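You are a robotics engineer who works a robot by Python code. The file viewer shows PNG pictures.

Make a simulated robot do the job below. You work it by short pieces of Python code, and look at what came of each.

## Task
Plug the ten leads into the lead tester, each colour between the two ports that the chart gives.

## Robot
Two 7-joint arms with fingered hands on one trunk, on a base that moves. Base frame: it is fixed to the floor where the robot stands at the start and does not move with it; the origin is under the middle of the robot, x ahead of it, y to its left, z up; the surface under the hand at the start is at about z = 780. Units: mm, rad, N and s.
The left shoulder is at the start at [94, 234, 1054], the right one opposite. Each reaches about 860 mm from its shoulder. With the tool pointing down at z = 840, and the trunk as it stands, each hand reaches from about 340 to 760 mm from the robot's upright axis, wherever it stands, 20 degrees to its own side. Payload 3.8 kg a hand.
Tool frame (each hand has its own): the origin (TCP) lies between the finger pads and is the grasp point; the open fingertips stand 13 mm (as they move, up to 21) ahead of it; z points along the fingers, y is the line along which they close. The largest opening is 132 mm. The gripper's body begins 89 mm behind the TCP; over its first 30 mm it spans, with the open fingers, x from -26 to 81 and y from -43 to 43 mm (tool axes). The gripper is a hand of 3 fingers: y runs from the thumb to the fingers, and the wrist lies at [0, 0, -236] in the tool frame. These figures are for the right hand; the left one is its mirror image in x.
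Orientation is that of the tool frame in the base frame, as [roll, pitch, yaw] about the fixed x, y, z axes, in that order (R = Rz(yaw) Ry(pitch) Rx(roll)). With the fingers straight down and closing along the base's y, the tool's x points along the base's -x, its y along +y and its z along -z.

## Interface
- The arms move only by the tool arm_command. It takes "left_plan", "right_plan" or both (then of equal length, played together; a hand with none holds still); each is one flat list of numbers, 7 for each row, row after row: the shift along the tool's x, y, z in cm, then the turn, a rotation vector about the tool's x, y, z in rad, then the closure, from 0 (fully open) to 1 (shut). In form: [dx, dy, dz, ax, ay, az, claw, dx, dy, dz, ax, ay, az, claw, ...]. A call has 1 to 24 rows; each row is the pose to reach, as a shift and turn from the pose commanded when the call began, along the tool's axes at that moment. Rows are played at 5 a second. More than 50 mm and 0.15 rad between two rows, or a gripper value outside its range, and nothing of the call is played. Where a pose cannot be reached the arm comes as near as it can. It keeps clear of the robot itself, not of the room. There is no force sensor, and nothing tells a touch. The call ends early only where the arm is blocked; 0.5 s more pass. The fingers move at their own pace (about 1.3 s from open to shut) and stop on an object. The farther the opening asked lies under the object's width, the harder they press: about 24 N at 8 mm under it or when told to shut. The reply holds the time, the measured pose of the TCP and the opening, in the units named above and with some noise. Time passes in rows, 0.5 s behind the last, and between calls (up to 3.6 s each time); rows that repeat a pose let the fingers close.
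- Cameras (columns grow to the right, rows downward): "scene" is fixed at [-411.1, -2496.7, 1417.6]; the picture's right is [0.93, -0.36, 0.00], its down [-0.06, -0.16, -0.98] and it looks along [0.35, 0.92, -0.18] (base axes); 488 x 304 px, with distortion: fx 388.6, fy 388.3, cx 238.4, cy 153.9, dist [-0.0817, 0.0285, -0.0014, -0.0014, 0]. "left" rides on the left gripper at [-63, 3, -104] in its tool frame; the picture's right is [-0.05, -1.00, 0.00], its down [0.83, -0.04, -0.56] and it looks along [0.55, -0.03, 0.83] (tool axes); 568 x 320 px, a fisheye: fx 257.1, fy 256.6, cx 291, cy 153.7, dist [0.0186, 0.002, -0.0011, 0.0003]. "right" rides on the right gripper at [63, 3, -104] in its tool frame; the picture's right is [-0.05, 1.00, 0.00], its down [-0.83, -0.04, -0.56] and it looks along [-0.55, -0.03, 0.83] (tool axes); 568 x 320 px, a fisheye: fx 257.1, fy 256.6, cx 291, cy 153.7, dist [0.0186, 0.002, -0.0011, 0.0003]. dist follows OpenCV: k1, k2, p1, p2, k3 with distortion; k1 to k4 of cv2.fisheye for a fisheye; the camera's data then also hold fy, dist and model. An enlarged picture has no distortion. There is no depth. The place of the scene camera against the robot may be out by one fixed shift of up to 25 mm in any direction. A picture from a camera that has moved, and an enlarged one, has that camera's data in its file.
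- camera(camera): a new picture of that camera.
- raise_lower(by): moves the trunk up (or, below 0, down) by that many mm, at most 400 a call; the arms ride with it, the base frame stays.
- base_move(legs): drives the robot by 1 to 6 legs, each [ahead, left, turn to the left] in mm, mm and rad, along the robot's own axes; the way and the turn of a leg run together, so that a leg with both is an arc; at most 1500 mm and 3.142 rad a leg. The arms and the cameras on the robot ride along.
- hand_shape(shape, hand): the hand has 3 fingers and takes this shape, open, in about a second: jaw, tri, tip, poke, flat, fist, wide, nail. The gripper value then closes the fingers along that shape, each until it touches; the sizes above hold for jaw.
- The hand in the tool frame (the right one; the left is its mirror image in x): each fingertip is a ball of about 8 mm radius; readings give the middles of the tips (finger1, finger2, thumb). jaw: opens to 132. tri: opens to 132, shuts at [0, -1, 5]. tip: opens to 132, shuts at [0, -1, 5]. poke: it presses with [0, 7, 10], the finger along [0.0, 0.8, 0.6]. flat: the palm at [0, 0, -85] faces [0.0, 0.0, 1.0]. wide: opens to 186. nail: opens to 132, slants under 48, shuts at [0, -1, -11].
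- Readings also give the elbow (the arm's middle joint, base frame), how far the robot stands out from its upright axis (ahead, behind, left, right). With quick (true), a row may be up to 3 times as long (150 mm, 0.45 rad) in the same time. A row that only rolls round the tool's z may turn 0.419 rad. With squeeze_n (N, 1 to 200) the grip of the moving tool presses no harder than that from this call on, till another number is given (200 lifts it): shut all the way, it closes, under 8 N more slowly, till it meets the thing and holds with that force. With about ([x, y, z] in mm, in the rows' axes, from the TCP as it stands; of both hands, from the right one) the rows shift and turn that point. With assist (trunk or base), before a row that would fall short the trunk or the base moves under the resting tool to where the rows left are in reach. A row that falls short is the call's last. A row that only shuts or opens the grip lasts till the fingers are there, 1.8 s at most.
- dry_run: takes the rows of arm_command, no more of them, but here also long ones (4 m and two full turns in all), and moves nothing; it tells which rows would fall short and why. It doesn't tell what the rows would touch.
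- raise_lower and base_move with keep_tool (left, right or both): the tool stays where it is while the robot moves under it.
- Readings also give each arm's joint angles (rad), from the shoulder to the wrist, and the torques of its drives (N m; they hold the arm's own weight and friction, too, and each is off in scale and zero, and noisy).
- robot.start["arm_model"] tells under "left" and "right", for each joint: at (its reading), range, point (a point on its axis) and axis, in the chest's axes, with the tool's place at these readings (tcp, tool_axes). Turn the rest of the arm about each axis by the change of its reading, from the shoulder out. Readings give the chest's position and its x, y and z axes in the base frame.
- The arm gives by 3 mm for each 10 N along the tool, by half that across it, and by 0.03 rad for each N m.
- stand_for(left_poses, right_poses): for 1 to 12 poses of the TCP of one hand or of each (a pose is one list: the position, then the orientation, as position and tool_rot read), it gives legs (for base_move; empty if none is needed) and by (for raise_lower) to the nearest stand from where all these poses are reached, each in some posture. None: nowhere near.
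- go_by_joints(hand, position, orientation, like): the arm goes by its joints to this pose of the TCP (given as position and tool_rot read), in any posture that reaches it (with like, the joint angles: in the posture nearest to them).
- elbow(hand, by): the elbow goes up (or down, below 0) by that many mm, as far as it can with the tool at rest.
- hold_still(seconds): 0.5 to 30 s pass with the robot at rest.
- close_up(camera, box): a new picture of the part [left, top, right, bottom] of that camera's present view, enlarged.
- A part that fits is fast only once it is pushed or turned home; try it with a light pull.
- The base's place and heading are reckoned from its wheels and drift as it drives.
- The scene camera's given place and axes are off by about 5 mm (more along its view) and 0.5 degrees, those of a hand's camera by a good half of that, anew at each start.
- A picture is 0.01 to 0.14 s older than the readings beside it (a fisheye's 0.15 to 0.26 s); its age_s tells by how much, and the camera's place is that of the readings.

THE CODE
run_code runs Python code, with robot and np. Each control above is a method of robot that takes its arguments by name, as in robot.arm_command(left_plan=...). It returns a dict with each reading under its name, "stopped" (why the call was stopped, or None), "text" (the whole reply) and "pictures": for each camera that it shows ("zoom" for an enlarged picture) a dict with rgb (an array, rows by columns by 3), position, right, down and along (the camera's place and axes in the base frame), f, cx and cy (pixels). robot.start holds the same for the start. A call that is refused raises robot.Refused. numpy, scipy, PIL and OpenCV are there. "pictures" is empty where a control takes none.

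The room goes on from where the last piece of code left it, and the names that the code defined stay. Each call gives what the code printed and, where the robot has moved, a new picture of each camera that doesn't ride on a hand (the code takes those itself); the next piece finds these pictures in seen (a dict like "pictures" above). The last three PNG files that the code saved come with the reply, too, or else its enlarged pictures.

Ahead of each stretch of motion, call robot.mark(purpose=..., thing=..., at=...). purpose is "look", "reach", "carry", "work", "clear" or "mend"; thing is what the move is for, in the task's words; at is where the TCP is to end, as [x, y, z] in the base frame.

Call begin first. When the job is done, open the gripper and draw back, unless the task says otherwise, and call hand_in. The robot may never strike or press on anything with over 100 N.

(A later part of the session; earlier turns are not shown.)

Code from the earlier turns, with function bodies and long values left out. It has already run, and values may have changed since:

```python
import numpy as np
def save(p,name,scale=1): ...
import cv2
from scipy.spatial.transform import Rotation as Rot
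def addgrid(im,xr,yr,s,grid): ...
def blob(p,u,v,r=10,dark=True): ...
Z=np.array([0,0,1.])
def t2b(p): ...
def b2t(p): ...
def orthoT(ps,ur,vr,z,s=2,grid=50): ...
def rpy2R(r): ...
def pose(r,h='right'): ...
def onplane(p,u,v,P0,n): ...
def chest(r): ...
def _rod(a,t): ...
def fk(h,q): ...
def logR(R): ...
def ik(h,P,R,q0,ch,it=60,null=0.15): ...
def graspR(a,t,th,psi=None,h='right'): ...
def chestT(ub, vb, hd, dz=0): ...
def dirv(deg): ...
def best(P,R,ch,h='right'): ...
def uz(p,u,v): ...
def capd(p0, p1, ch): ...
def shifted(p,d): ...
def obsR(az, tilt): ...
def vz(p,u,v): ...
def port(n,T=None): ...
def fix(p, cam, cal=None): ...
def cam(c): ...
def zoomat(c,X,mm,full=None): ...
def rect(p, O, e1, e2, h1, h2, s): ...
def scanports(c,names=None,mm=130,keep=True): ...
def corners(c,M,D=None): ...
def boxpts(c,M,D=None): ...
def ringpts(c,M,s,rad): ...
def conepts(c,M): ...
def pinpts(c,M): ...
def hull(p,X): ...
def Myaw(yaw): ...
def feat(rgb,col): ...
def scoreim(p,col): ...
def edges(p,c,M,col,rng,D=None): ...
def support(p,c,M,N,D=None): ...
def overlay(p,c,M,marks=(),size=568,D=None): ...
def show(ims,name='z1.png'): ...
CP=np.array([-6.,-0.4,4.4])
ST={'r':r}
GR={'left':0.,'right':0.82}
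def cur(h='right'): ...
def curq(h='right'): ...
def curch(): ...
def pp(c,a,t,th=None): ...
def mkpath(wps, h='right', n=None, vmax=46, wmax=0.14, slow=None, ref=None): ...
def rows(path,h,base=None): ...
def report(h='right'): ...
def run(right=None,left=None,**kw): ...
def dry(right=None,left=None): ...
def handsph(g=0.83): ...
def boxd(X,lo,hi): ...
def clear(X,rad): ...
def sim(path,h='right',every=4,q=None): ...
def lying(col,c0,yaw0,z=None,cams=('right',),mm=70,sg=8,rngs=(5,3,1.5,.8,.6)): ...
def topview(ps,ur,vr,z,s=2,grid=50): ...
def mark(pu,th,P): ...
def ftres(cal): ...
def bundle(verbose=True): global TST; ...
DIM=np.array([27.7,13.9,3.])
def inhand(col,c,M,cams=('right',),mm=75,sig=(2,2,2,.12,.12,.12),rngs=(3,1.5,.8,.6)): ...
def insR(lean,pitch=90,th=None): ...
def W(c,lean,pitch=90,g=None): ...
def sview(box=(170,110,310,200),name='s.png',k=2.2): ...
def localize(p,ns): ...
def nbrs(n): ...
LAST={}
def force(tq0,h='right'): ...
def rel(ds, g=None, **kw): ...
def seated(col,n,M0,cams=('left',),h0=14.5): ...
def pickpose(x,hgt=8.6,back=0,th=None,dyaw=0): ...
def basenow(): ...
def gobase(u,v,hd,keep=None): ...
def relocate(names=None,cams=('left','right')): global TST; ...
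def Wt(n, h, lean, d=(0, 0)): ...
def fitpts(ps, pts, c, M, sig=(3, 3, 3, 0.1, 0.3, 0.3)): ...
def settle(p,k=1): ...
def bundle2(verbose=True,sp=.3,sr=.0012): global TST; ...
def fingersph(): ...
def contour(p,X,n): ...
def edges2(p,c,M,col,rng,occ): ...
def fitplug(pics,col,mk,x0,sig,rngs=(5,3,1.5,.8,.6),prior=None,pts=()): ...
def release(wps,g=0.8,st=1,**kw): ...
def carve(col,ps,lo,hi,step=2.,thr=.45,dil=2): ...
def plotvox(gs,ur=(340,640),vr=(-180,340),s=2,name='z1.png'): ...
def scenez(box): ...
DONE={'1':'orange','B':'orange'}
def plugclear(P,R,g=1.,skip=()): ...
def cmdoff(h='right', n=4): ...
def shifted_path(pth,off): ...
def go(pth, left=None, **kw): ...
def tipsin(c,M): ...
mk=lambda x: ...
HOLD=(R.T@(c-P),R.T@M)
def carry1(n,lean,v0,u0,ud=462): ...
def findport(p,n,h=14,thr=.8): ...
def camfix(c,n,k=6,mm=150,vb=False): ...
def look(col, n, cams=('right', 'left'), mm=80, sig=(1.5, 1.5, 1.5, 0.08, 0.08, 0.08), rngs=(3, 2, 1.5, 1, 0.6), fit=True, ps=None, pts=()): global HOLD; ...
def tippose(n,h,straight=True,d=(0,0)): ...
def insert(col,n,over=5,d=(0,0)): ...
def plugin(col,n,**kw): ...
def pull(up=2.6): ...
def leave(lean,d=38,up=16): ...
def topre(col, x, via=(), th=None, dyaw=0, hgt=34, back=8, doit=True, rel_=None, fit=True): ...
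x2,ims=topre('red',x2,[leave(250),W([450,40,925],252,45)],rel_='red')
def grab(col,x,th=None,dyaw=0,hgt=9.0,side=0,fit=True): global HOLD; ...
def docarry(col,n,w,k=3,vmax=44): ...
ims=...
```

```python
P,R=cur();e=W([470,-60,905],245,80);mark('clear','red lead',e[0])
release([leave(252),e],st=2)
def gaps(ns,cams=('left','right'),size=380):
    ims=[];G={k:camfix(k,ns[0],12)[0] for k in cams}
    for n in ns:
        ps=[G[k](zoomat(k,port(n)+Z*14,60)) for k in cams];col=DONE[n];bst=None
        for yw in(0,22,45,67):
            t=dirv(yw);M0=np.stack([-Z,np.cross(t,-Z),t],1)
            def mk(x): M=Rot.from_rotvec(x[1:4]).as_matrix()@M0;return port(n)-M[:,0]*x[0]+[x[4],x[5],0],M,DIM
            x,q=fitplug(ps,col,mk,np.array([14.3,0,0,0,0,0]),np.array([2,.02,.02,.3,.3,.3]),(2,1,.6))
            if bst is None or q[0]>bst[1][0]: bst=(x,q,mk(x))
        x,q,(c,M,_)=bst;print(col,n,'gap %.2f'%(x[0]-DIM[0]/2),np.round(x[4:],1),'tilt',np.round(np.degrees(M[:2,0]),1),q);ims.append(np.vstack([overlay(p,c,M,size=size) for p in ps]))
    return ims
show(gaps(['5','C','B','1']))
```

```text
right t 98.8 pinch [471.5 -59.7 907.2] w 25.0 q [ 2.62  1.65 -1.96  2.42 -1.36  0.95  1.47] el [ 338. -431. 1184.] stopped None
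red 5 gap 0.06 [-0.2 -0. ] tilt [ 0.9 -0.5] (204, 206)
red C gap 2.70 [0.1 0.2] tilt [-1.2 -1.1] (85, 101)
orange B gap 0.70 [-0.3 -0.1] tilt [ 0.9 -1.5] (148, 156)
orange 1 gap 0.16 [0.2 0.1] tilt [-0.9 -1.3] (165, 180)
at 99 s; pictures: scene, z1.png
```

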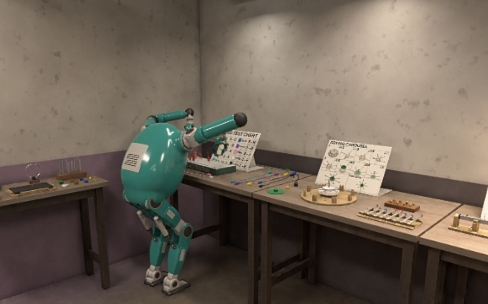

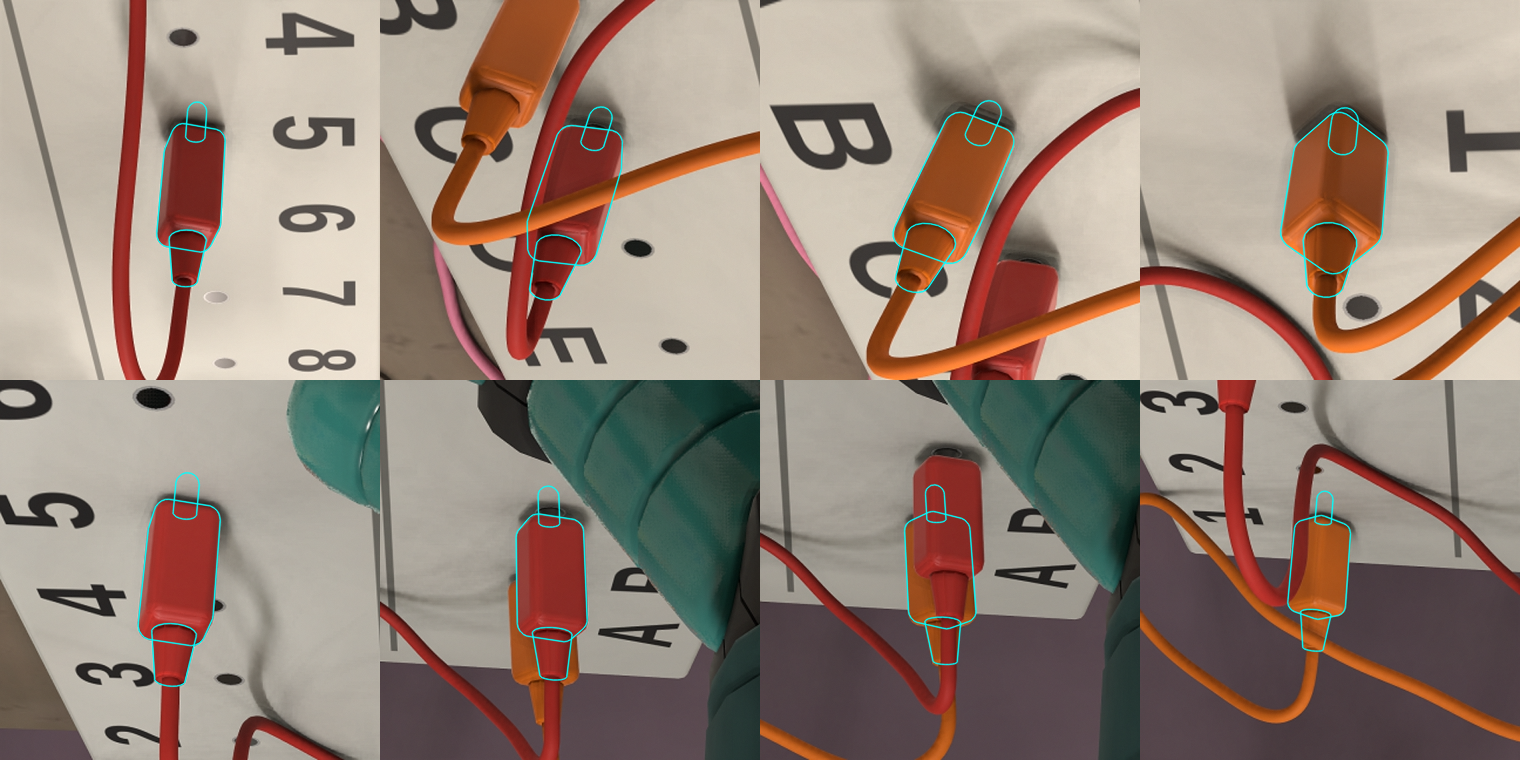

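```python
NOM=(np.array([-6.,1.,10.1]),HOLD[1].copy());print(np.round(NOM[1],2))
def repose(n,gap,lean):
    t=dirv(lean);M=np.stack([-Z,np.cross(t,-Z),t],1);R=M@NOM[1].T;return port(n)+Z*(gap+DIM[0]/2)-R@NOM[0],R
for n in'CB':
    print(n,[(ln,plugclear(*repose(n,0,ln),1,(n,)),plugclear(*repose(n,0,ln),.8,(n,))) for ln in(235,250,265)])
P1,R1=repose('C',2.7+1,252)
pth=settle(mkpath([(P1+dirv(252)*45+Z*75,R1,.8),(P1+dirv(252)*14+Z*20,R1,.8),(P1,R1,.8)],slow=3),2);sim(pth,every=0);print([plugclear(P_,R_,g_,('C',)) for P_,R_,g_ in pth])
mark('mend','red lead',P1);go(pth)
def viewat(n,mm=80,col=None):
    ps=[];dl=None
    for k in('right','left'):
        g,no,e=camfix(k,n,8);ps.append(g(zoomat(k,port(n)+Z*18,mm)))
        if k=='right': dl=e
    LAST['dlt']=dl;print('dlt',np.round(dl,1));return [overlay(p,None,None) for p in ps]
show(viewat('C'));t=dirv(252);P,R=cur();tipsin(port('C')+Z*(2.7+14)-LAST['dlt'],np.stack([-Z,np.cross(t,-Z),t],1))
```

```text
[[ 0.51  0.43  0.75]
 [ 0.19 -0.9   0.39]
 [ 0.84 -0.06 -0.54]]
C [(235, (22, 'B'), (22, 'B')), (250, (26, 'B'), (26, 'B')), (265, (30, 'B'), (30, 'B'))]
B [(235, (5, 'C'), (10, 'C')), (250, (0, 'C'), (8, 'C')), (265, (-7, 'C'), (-1, 'C'))]
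12 rows; clearance {'table': (52, 11), 'tester': (1, 11), 'chart': (162, 0), 'wall': (331, 11), 'hook': (377, 0)}
[(99, None), (99, None), (84, '5'), (80, '5'), (91, '5'), (61, 'B'), (43, 'B'), (34, 'B'), (29, 'B'), (27, 'B'), (27, 'B'), (27, 'B')]
right t 101.3 pinch [416.3 174.3 855. ] w 25.0 q [ 2.47  0.85 -1.84  2.27 -1.92  0.65  2.17] el [ 462. -209. 1194.] stopped None
dlt [-0.5 -0.1 -0.3]
tips in plug frame (a,side,top): [[7.6, -10.5, 23.5], [-5.1, -20.7, 5.2], [-8.5, 23.8, -2.3]]
at 101 s; pictures: scene, z1.png
```

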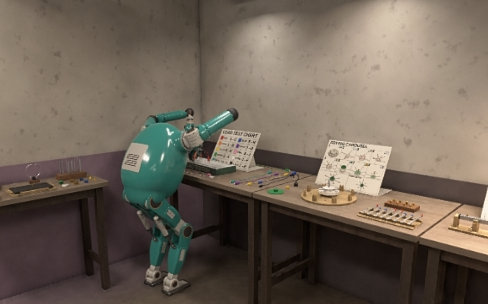

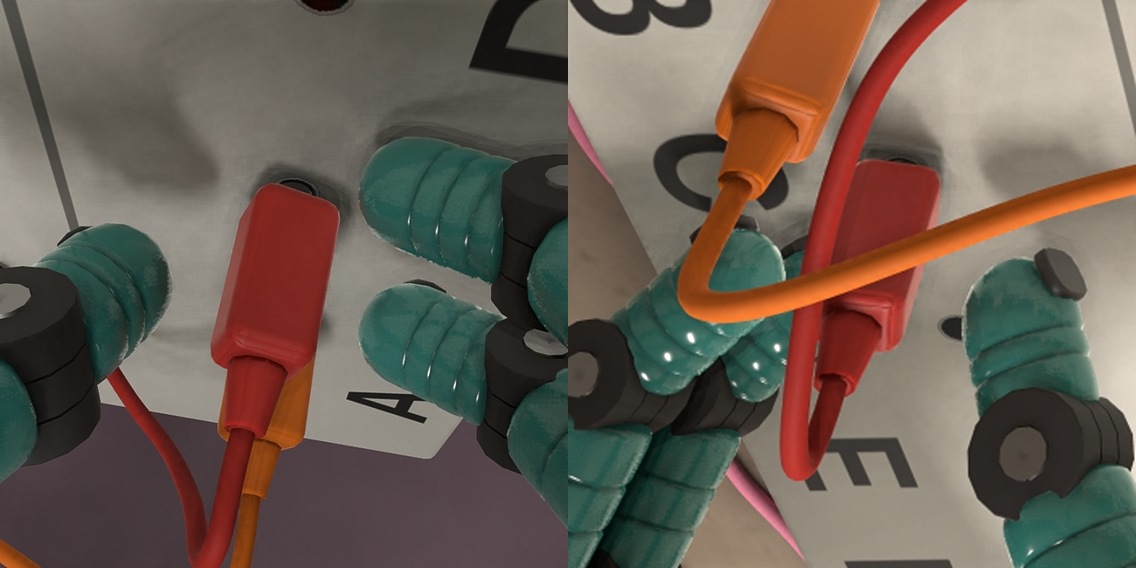

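```python
M=np.stack([-Z,np.cross(t,-Z),t],1);e=Z*1.5-M[:,1]*1.0-M[:,2]*.5
LAST['tq']=np.array(ST['r']['right_joint torques']);mark('mend','red lead',P-Z*2)
rel([e,e,e,e,e-Z*3,e-Z*6,e-Z*8,e-Z*8],[.88,1,1,1,1,1,1,1]);print(force(LAST['tq']),ST['r']['right_fingertips'],cmdoff())
show(seated('red','C',M,('left','right')))
```

```text
right t 103.8 pinch [416.5 174.  845.7] w 5.6 q [ 2.44  0.84 -1.84  2.28 -1.96  0.65  2.2 ] el [ 466. -206. 1191.] stopped None
[ 1.4 -1.7  3.9] [[11.5, -3.6, 1.1], [-11.4, 13.7, 5.5], [0.3, -9.6, 1.0]] [-0.32907686  0.46039994  0.64243835]
left 3 [ 0.00386056 -0.62909594 -0.10762803]; right 5 [ 0.41712    -0.28710549 -0.60209836]; red C gap 2.86 tilt [4.1 0.6] (90, 112)
at 104 s; pictures: scene, z1.png
```

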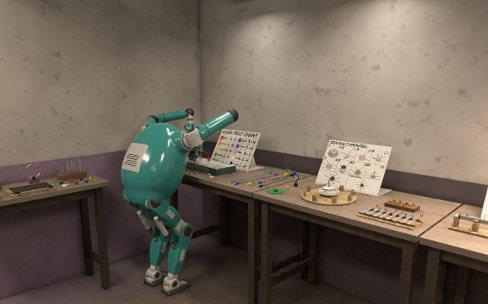

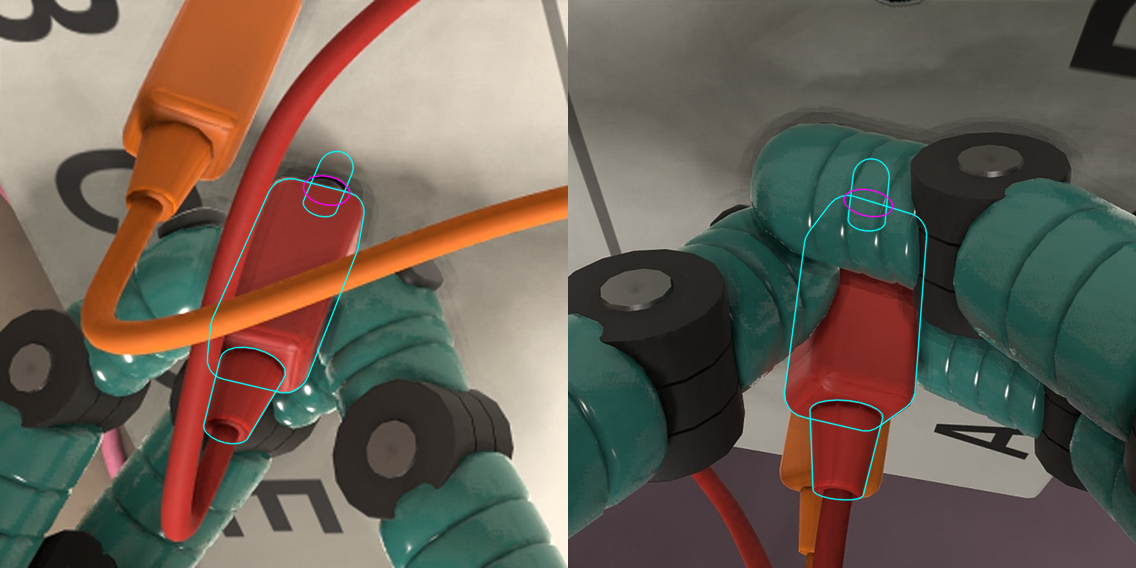

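```python
rel([Z*0,Z*0,Z*2,Z*5,Z*8,Z*10.5,Z*10.5],squeeze_n=1.5);print(force(LAST['tq']),ST['r']['right_fingertips'])
show(seated('red','C',M,('left','right'),h0=17));tipsin(port('C')+Z*(2.8+14)-LAST['dlt'],M)
```

```text
right t 105.4 pinch [416.1 173.5 856.9] w 4.0 q [ 2.47  0.86 -1.83  2.27 -1.91  0.65  2.16] el [ 462. -212. 1198.] stopped None
[ 0.1 -1.3 -0.5] [[12.2, 1.5, 3.9], [-11.9, 13.9, 4.7], [-0.4, -12.5, 4.2]]
left 3 [ 0.08017584 -0.47416611  0.31080952]; right 5 [ 0.16344182 -0.70320711 -1.45362032]; red C gap 2.81 tilt [-1.2 -0.1] (69, 100)
tips in plug frame (a,side,top): [[0.3, 7.6, 17.6], [-8.7, -14.1, 4.0], [-8.4, 14.7, 2.5]]
at 105 s; pictures: scene, z1.png
```

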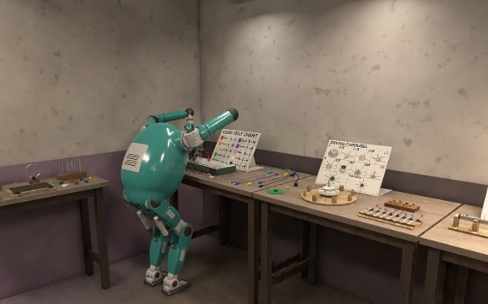

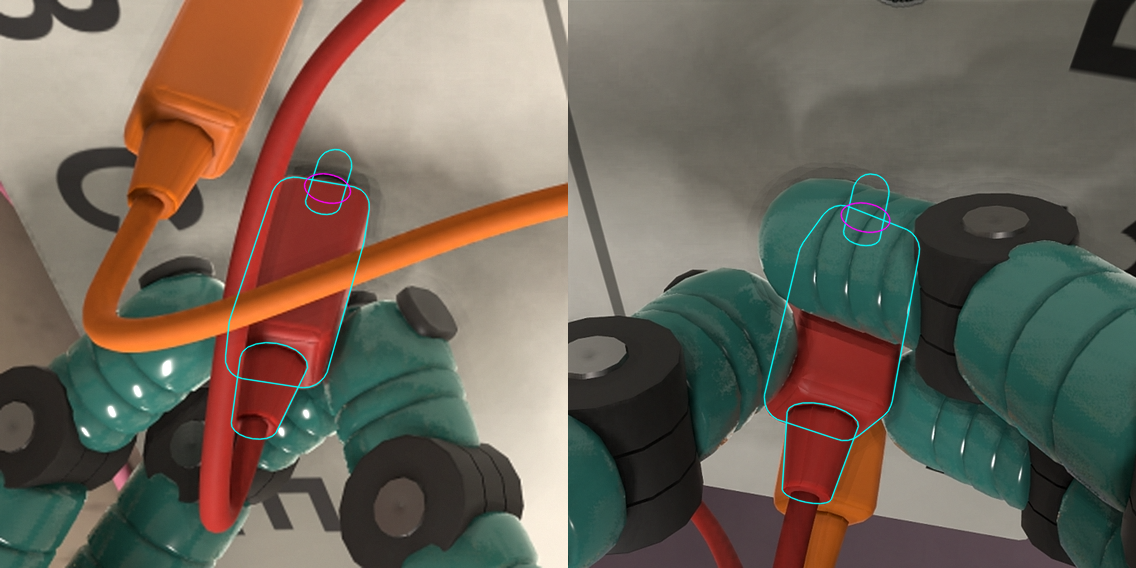

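```python
LAST['tq']=np.array(ST['r']['right_joint torques'])
rel([Z*0]*4+[-Z*3,-Z*6,-Z*8.5,-Z*8.5],squeeze_n=200);print(force(LAST['tq']),ST['r']['right_fingertips'],cmdoff())
show(seated('red','C',M,('left','right'),h0=15))
```

```text
right t 107.4 pinch [417.  174.8 851.5] w 3.2 q [ 2.45  0.85 -1.84  2.27 -1.95  0.65  2.19] el [ 462. -209. 1195.] stopped None
[0.4 0.  9.4] [[11.3, -4.7, 2.5], [-11.7, 11.5, 4.3], [-0.7, -10.4, 3.6]] [-1.39993404 -0.94827771 -3.3916714 ]
left 3 [ 0.08054245 -0.66866314 -0.02401731]; right 5 [-0.18822962  0.01666622  0.64641787]; red C gap 0.78 tilt [0.7 0. ] (48, 90)
at 107 s; pictures: scene, z1.png
```

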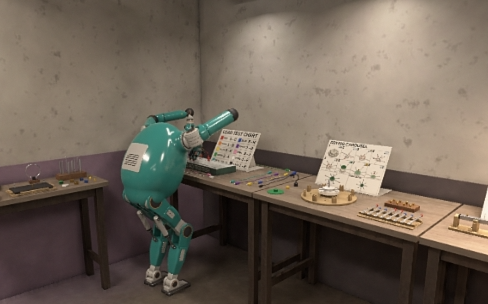

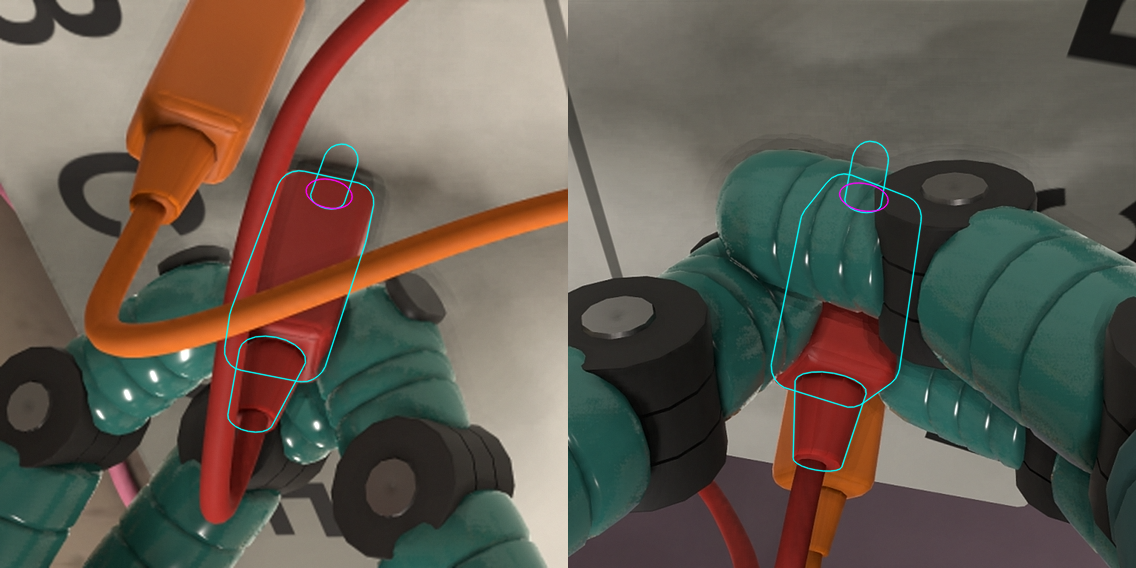

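```python
gL=camfix('left','C',10)[0];a=gL(zoomat('left',port('C')+Z*8,40))
rel([-Z*1.5,-Z*2.5,-Z*2.5]);print(force(LAST['tq']),ST['r']['right_fingertips'])
gL=camfix('left','C',10)[0];b=gL(zoomat('left',port('C')+Z*8,40))
d=b['position']-port('C');d[2]=0;d/=np.linalg.norm(d);e1=np.cross(-d,Z)
ims=[]
for p in(a,b):
    im,_=rect(p,port('C')+d*7+Z*10,e1,Z,14,18,14)
    for k in range(0,30,2): cv2.line(im,(0,int((28-k)*14)),(25 if k%10 else 392,int((28-k)*14)),(0,255,255),1)
    ims.append(im)
show(ims)
```

```text
right t 108.1 pinch [415.8 175.1 851.4] w 3.1 q [ 2.45  0.85 -1.84  2.28 -1.97  0.65  2.2 ] el [ 465. -211. 1193.] stopped None
[ 1.7  1.9 12.1] [[11.3, -4.7, 2.5], [-12.3, 11.4, 4.0], [-0.7, -10.4, 3.6]]
at 108 s; pictures: scene, z1.png
```

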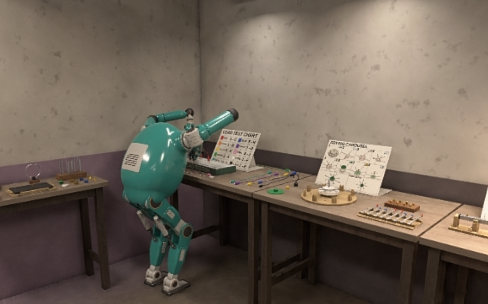

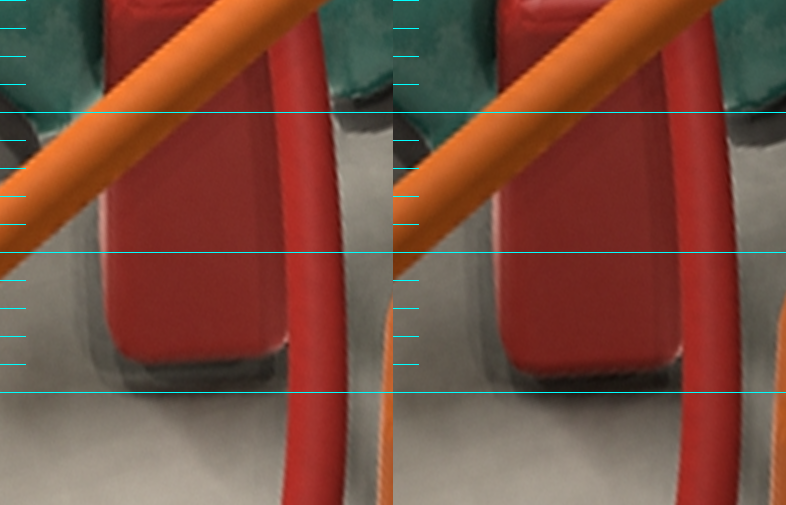

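```python
def letgo(col,g=.83):
    off=cmdoff(n=2);P,R=cur();mark('clear',col+' lead',P)
    run([(P-off*.6,R,1.),(P-off+Z*.5,R,g)],squeeze_n=2);LAST['lagp']=0
letgo('red')
P,R=cur();P1,R1=repose('B',.7+3,238);t=dirv(238)
w=[(P+Z*30+dirv(252)*18,R),(P1+t*38+Z*68+[0,-10,0],R1,.83),(P1+t*12+Z*20,R1,.83),(P1,R1,.83)]
pth=settle(mkpath(w,vmax=25,slow=3),2);sim(pth,every=0);print([plugclear(P_,R_,g_) for P_,R_,g_ in pth])
mark('mend','orange lead',P1);go(pth)
M=np.stack([-Z,np.cross(t,-Z),t],1);show(viewat('B'));tipsin(port('B')+Z*(.7+14)-LAST['dlt'],M)
```

```text
right t 109.0 pinch [416.7 174.7 851.9] w 7.5 q [ 2.45  0.84 -1.84  2.27 -1.94  0.65  2.18] el [ 464. -209. 1193.] stopped None
12 rows; clearance {'table': (52, 9), 'tester': (1, 9), 'chart': (174, 11), 'wall': (321, 10), 'hook': (477, 11)}
[(0, 'C'), (15, 'C'), (28, 'C'), (42, 'C'), (31, 'C'), (14, 'C'), (9, 'B'), (1, 'B'), (-1, 'B'), (-2, 'B'), (-2, 'B'), (-2, 'B')]
right t 111.7 pinch [416.2 217.  854.7] w 22.0 q [ 2.49  0.66 -1.8   2.2  -2.03  0.81  2.6 ] el [ 462. -148. 1197.] stopped None
dlt [ 1.1 -0.1 -0.2]
tips in plug frame (a,side,top): [[4.7, -8.0, 20.9], [-7.8, -17.5, 3.7], [-9.3, 22.4, -2.2]]
at 112 s; pictures: scene, z1.png
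```

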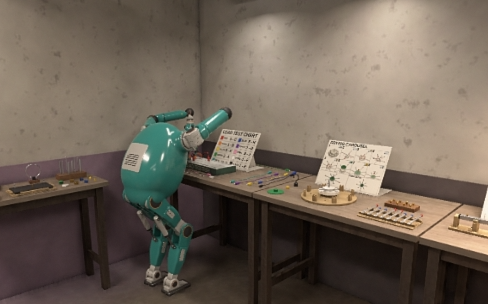

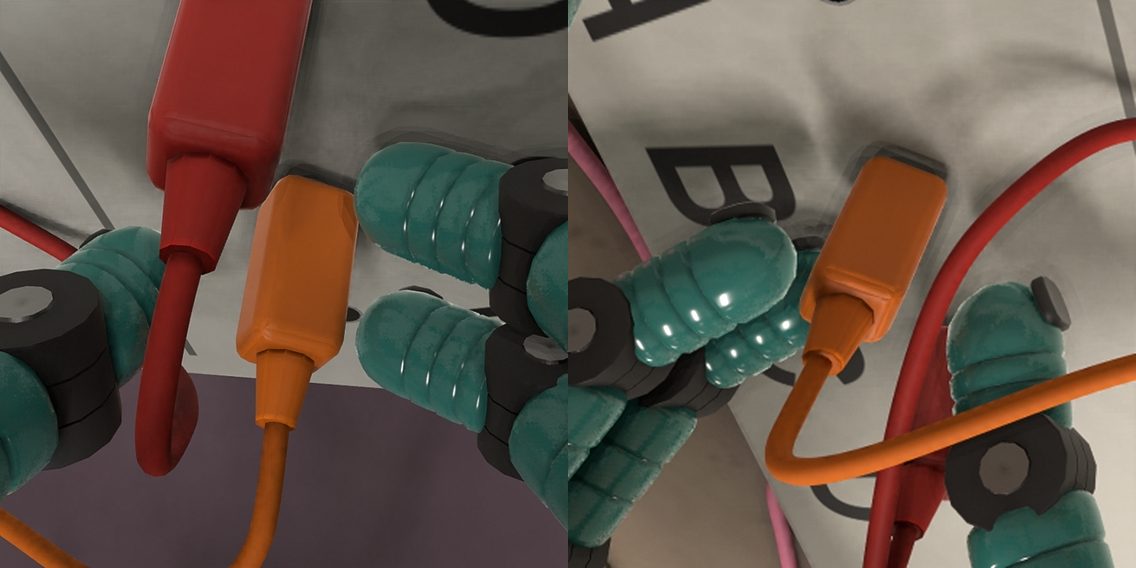

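```python
def base_img(ns,k='left'):
    g=camfix(k,ns[0],12)[0];ims=[]
    for n in ns:
        p=g(zoomat(k,port(n)+Z*8,40));d=p['position']-port(n);d[2]=0;d/=np.linalg.norm(d);im,_=rect(p,port(n)+d*7+Z*6,np.cross(-d,Z),Z,14,10,12)
        for j in range(0,16,2): cv2.line(im,(0,int((16-j)*12)),(20 if j else 336,int((16-j)*12)),(0,255,255),1)
        cv2.putText(im,n,(290,25),0,.8,(255,255,0),2);ims.append(im)
    return ims
b0=base_img(['B'])
e=-M[:,1]*1.2
rel([e,e,e,e,e],[.88,1,1,1,1],squeeze_n=200);print(ST['r']['right_fingertips']);show(viewat('B'));tipsin(port('B')+Z*(.7+14)-LAST['dlt'],M);show(b0+base_img(['B']),'z2.png')
```

```text
right t 113.7 pinch [415.9 217.6 854.4] w 4.5 q [ 2.49  0.65 -1.79  2.2  -2.03  0.81  2.6 ] el [ 462. -146. 1198.] stopped None
[[11.2, -1.7, 1.9], [-12.1, 14.5, 5.8], [0.0, -7.9, 2.3]]
dlt [-1.4  0.  -0.9]
tips in plug frame (a,side,top): [[-1.5, 8.6, 14.9], [-7.0, -16.2, 1.8], [-8.0, 9.3, 3.9]]
at 114 s; pictures: scene, z1.png, z2.png
```

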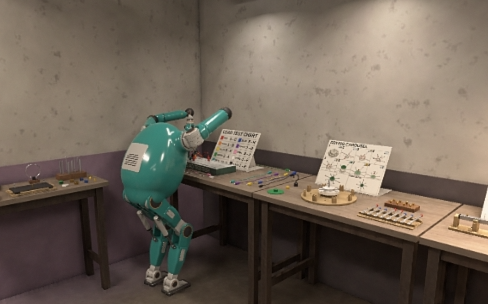

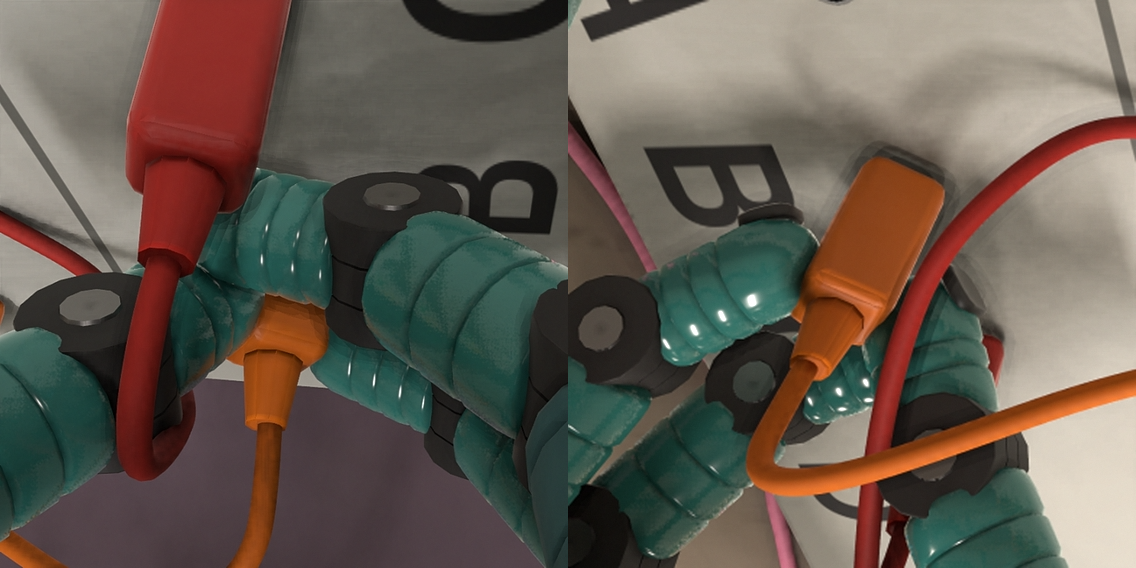

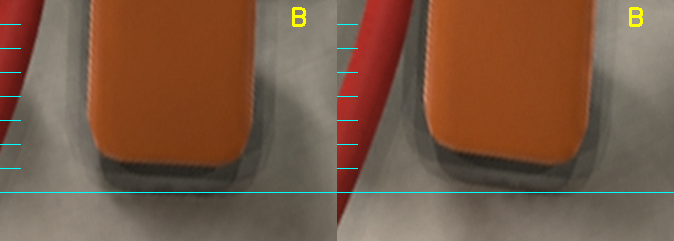

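```python
LAST['tq']=np.array(ST['r']['right_joint torques']);mark('mend','orange lead',cur()[0]-Z)
rel([-Z*3,-Z*6,-Z*8,-Z*8]);print(force(LAST['tq']),ST['r']['right_fingertips']);show(b0+base_img(['B']))
```

```text
right t 114.8 pinch [417.  218.8 852.5] w 4.7 q [ 2.48  0.66 -1.79  2.2  -2.06  0.81  2.61] el [ 463. -148. 1193.] stopped None
[-0.8 -2.  13.8] [[11.2, -1.7, 1.9], [-12.1, 14.5, 5.8], [0.0, -6.9, 2.2]]
at 115 s; pictures: scene, z1.png
```

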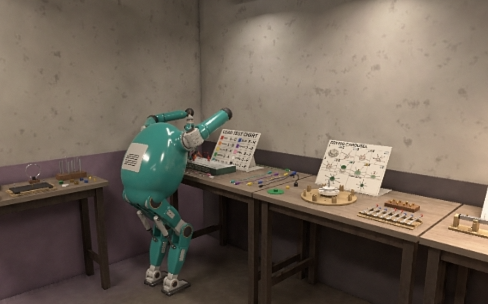

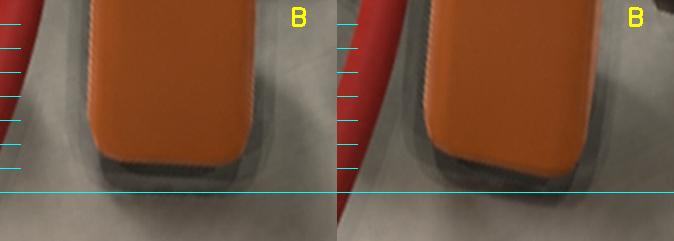

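```python
def letgo(col,g=.82):
    off=cmdoff(n=2);P,R=cur();mark('clear',col+' lead',P)
    run([(P-off-Z*1.,R,1.),(P-off-Z*1.,R,g)]);LAST['lagp']=0
letgo('orange');P,R=cur();t=dirv(238)
e=W([450,-40,925],240,80)
go(settle(mkpath([(P+t*12+Z*22,R),(P+t*36+Z*66+[0,-10,0],R),W([425,80,950],240,88),e],vmax=40),2))
show(gaps(['5','C','B','1']));save(cam('left'),'l.png',1.5)
```

```text
right t 116.1 pinch [417.3 220.2 851.8] w 24.3 q [ 2.51  0.65 -1.8   2.19 -2.02  0.8   2.6 ] el [ 459. -144. 1200.] stopped None
right t 118.8 pinch [450.  -39.2 925.3] w 24.3 q [ 2.58  1.59 -1.78  2.49 -1.38  1.02  1.73] el [ 352. -417. 1193.] stopped None
red 5 gap -0.02 [-0.2  0. ] tilt [ 0.6 -0.1] (201, 206)
red C gap -0.07 [-0. -0.] tilt [-0.5 -0.3] (78, 83)
orange B gap -0.03 [ 0.1 -0.1] tilt [ 1.8 -2.3] (88, 99)
orange 1 gap 0.14 [ 0.1 -0. ] tilt [-1.2 -1.4] (191, 193)
at 119 s; pictures: scene, z1.png, l.png
```

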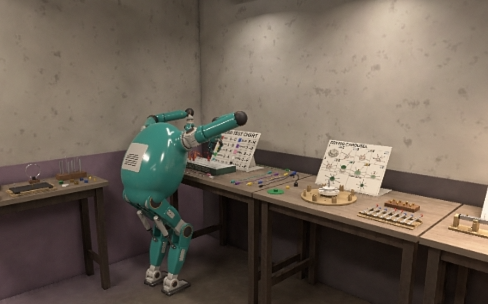

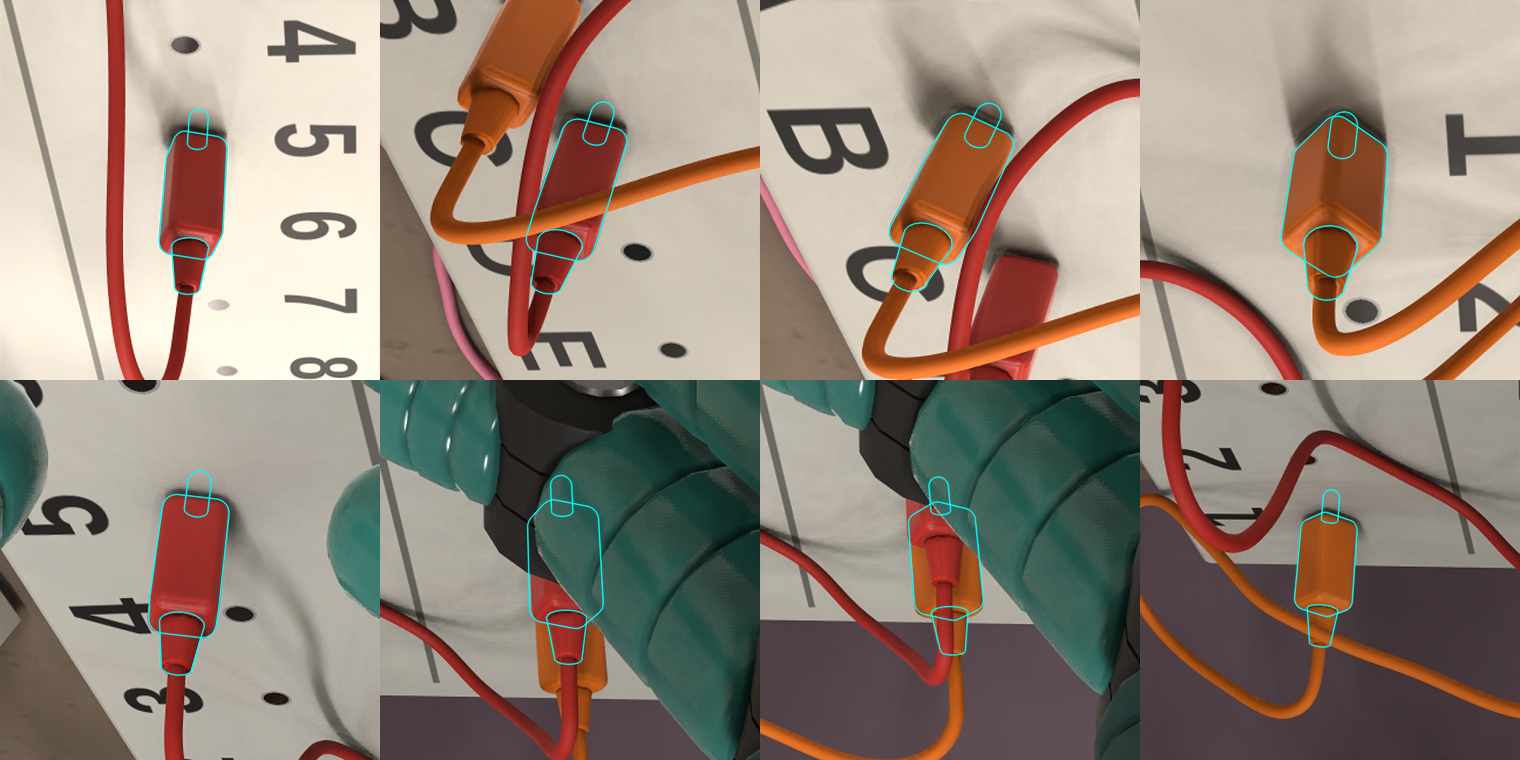

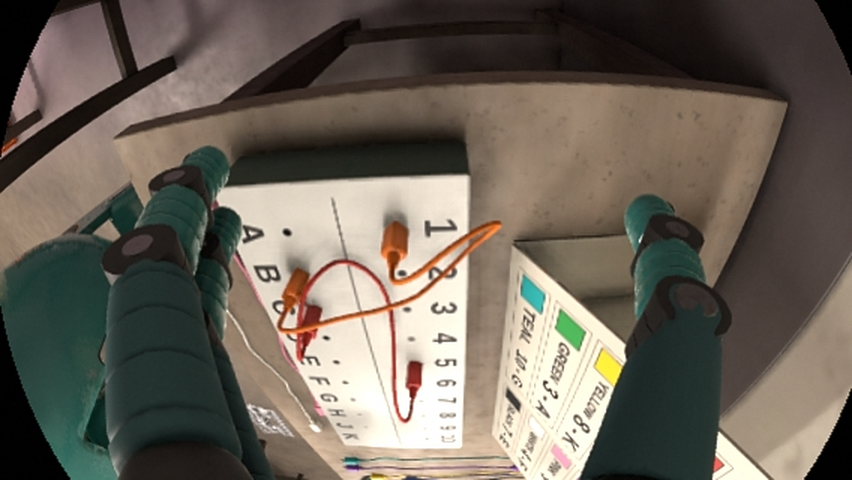

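```python
OFF=7.0
xp,ims=topre('purple',np.array([316,-425,787.4,179]),[W([390,-290,900],205,35)]);show(ims)
```

```text
17 rows; clearance {'table': (26, 16), 'tester': (78, 0), 'chart': (184, 0), 'wall': (285, 14), 'hook': (197, 14)}
every row is in reach
right t 122.2 pinch [ 331.2 -423.9  814. ] w 23.1 q [ 2.    1.86 -2.1   1.72 -1.07  1.88  1.5 ] el [ 291. -477. 1124.] stopped None
purple [ 315.6 -428.9  787.2  179.8] (90, 90)
at 122 s; pictures: scene, z1.png
```

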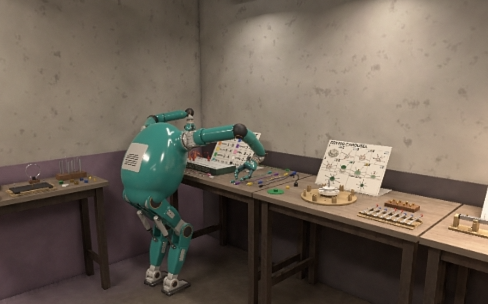

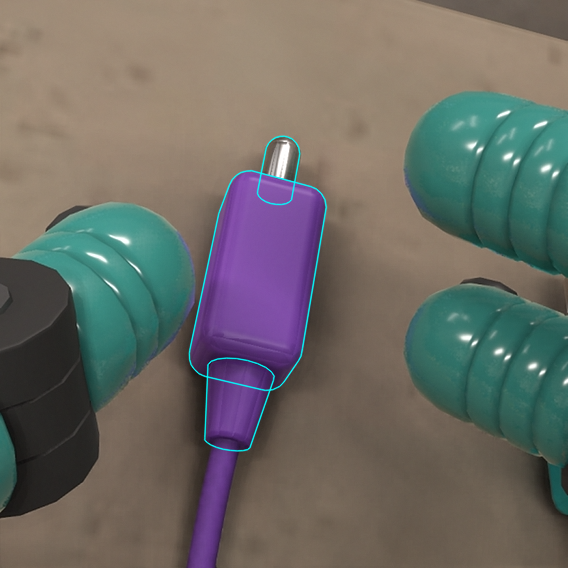

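```python
ims=grab('purple',xp);show(ims)
def draw_in(col,n,x):
    w=[W([x[0]+25,x[1]+5,900],195,22),W([420,-320,1010],222,65),W([452,-190,1058],236,90),W([455,-160,1066],238,90)]
    pth=mkpath(w,vmax=36);sim(pth,every=0);txt=robot.dry_run(right_plan=rows(pth[::-2][::-1],'right'))['text'].split('\n')[0];print(txt)
    if 'every row' not in txt: return False
    mark('carry',col+' lead',Wt(n,-9,250)[0]);return run(pth)
if LAST['gripok'] and draw_in('purple','D',xp): sview((195,125,300,200))
```

```text
right t 123.3 pinch [ 323.3 -429.6  790.9] w 20.0 q [ 1.95  1.83 -2.12  1.72 -1.09  1.81  1.47] el [ 295. -474. 1119.] stopped None
err [-0.8  0.6 -1.6]
right t 125.0 pinch [ 322.6 -428.3  790.3] w 6.7 q [ 1.94  1.83 -2.12  1.72 -1.08  1.81  1.48] el [ 295. -474. 1119.] stopped None
[[12.2, 2.3, 3.0], [-12.6, 13.2, 6.1], [0.6, -9.4, 3.0]] gap 10.4
purple shift(a,side,top) [-1.2  0.6 -0. ] rot deg [ 2.8 -0.4  3. ] (37, 38)
tips in plug frame (a,side,top): [[3.3, 8.1, 17.7], [-6.0, -12.9, 3.0], [-4.5, 13.4, 4.3]]
16 rows; clearance {'table': (19, 0), 'tester': (210, 13), 'chart': (215, 0), 'wall': (301, 0), 'hook': (207, 0)}
every row is in reach
right t 128.7 pinch [ 452.5 -159.6 1065.6] w 5.1 q [ 2.22  2.11 -1.04  2.3  -0.88  1.33  1.19] el [ 210. -492. 1148.] stopped None
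at 129 s; pictures: scene, z1.png, s.png
```

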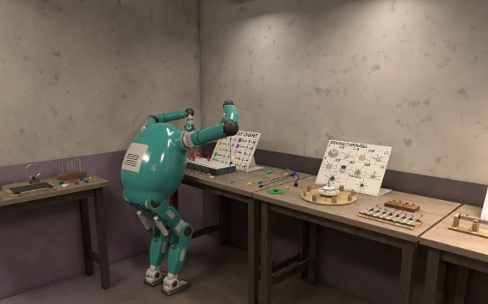

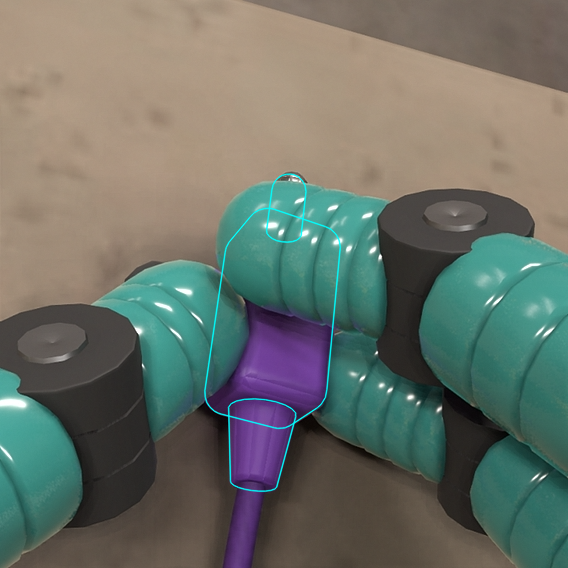

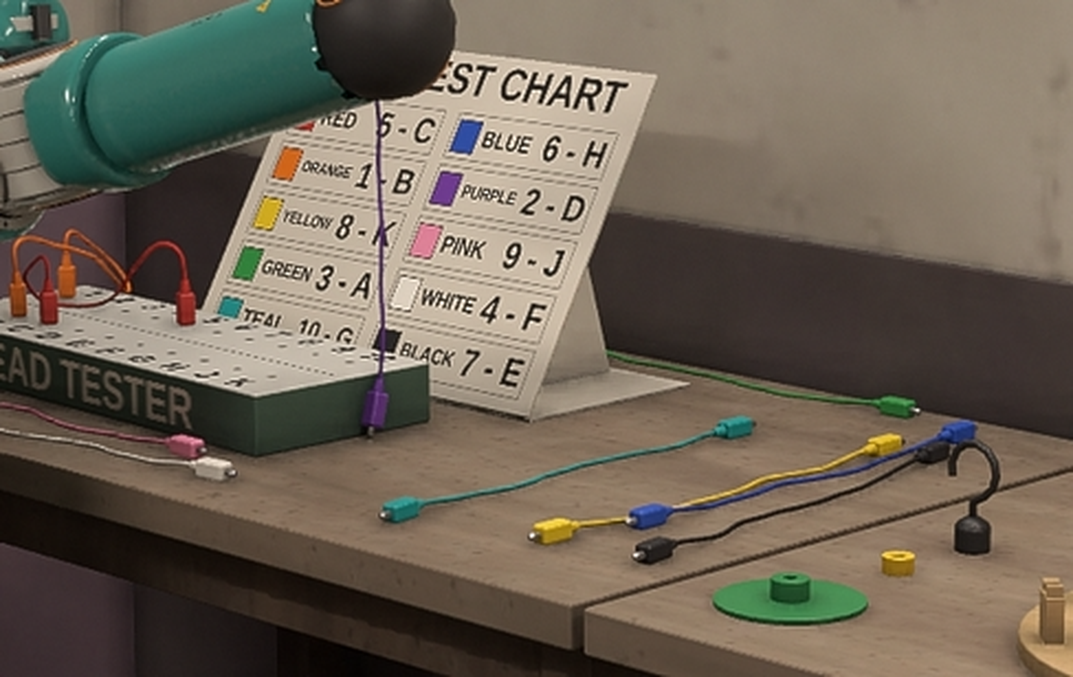

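```python
def lay_over(col,n,lean,h=7,ztop=1128):
    p_=port(n);w=[W([452,-150,ztop],238,90),W([452,-120,ztop-14],238,90),W([453,-85,1065],240,90),W([452,-25,1005],(240+lean)/2,90),W([(452+p_[0])/2,p_[1]-75,945],lean,90),Wt(n,32,lean),Wt(n,h,lean)]
    pth=settle(mkpath(w,vmax=29,slow=3),2);sim(pth,every=0);print([plugclear(P_,R_,g_) for P_,R_,g_ in pth[-6:]]);txt=robot.dry_run(right_plan=rows(pth[::-2][::-1],'right'))['text'].split('\n')[0];print(txt)
    if 'every row' not in txt: return False
    mark('carry',col+' lead',Wt(n,-9,lean)[0]);return go(pth)
HOLD=(np.array([-6.,1.,9.6]),NOM[1])
if lay_over('purple','D',252): show(look('purple','D',sig=(2,2,2,.1,.1,.1)));save(cam('left'),'l.png',1.5)
```

```text
21 rows; clearance {'table': (67, 20), 'tester': (16, 20), 'chart': (167, 20), 'wall': (336, 15), 'hook': (309, 10)}
[(37, 'C'), (31, 'C'), (28, 'C'), (27, 'C'), (27, 'C'), (27, 'C')]
every row is in reach
right t 132.9 pinch [416.9 133.  867.9] w 4.2 q [ 2.04  1.02 -1.35  2.38 -1.86  1.    1.93] el [ 475. -284. 1094.] stopped None
purple D loc [(3, [0.3, 0.1, 0.5]), (4, [-0.3, -0.6, -1.7])] d [ 3.  -0.  -0.5] [ 1.8 -0.5 -1.5] (117, 122) tip-port [0.4 1.7 6.3] tilt [-1.7  0.2] hold [-4.9  1.4 12.4] [0.5  0.22 0.84]
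at 133 s; pictures: scene, z1.png, l.png
```

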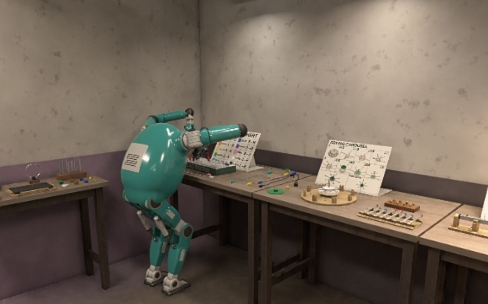

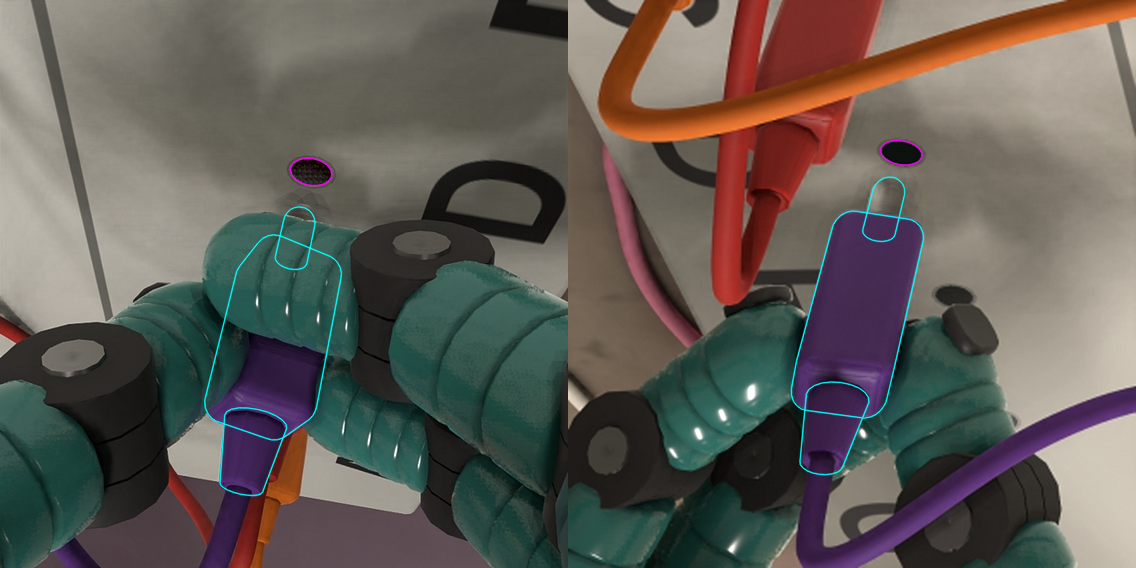

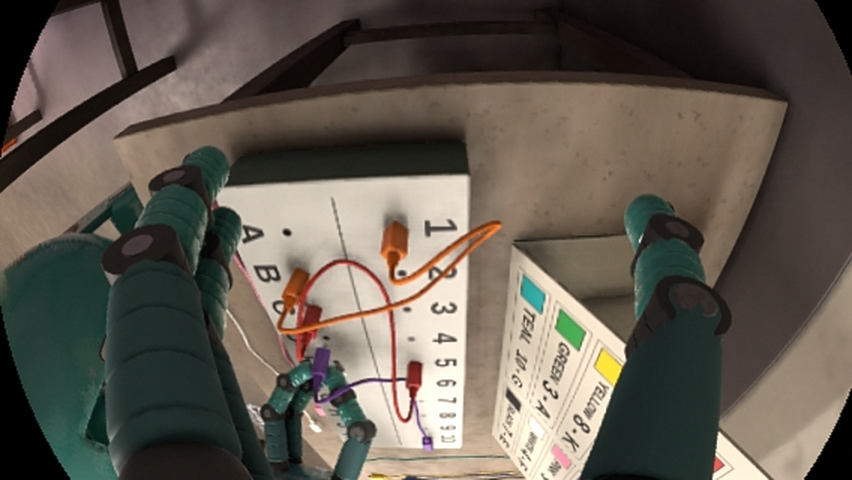

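```python
def insert(col,n,over=7,d=(0,0)):
    LAST['tq']=np.array(ST['r']['right_joint torques']);P,R=tippose(n,0,d=d);mark('work',col+' lead',P-Z*9)
    h0=(cur()[0]-P)[2];pth=(mkpath([(P+Z*3,R)],vmax=7,wmax=.05) if h0>4.5 else [])+[(P+Z*k,R,1.) for k in(1.2,-1.5,-5,-9,-13,-9.6-over,-9.6-over)]
    run(pth);lag=cur()[0]-pth[-1][0];LAST['lag']=lag;F=force(LAST['tq']);print('push: lag',np.round(lag,1),'depth %.1f'%(P[2]-cur()[0][2]),'F',F);return P[2]-cur()[0][2]
def pull(up=2.2):
    off=cmdoff(n=2);P,R=cur();d=-off*[.6,.6,1]+Z*up;rel([d*.6,d]);F=force(LAST['tq']);print('pull: off',np.round(off,1),'rose %.1f'%(cur()[0][2]-P[2]),'F',F);return cur()[0][2]-P[2],F[2]
def plugin(col,n,**kw):
    dp=insert(col,n,**kw);ok=False
    if dp>7.5: rose,F=pull();ok=F<-1
    P,R=cur();ims=seated(col,n,R@HOLD[1],('left','right'))
    if ok: DONE[n]=col
    print('HOLDS' if ok else 'CHECK');return ims
ims=plugin('purple','D')
x2,im2=lying('purple',[505,-125],270,z=837.6,cams=('left',),mm=130,sg=20,rngs=(15,8,5,3,1.5,.8));show(ims+im2)
```

```text
right t 134.9 pinch [413.9 129.6 850.8] w 4.3 q [ 2.    1.01 -1.39  2.41 -1.98  1.    1.98] el [ 477. -288. 1090.] stopped None
push: lag [-1.7 -1.8  5.7] depth 10.9 F [ 0.  -1.2 15.8]
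right t 135.8 pinch [413.8 130.4 852.7] w 4.1 q [ 2.01  1.01 -1.38  2.4  -1.96  1.02  1.97] el [ 478. -283. 1085.] stopped None
pull: off [-0.2  1.  -6.3] rose 2.0 F [ 0.7  1.9 -1.5]
left 2 [-0.22689892  0.88911468 -1.76511919]; right 3 [-0.36967907 -0.07118146  0.6632633 ]; purple D gap 4.26 tilt [3.2 5.3] (109, 116)
HOLDS
purple [ 496.2 -128.3  837.7  271.9] (78, 95)
at 136 s; pictures: scene, z1.png
```

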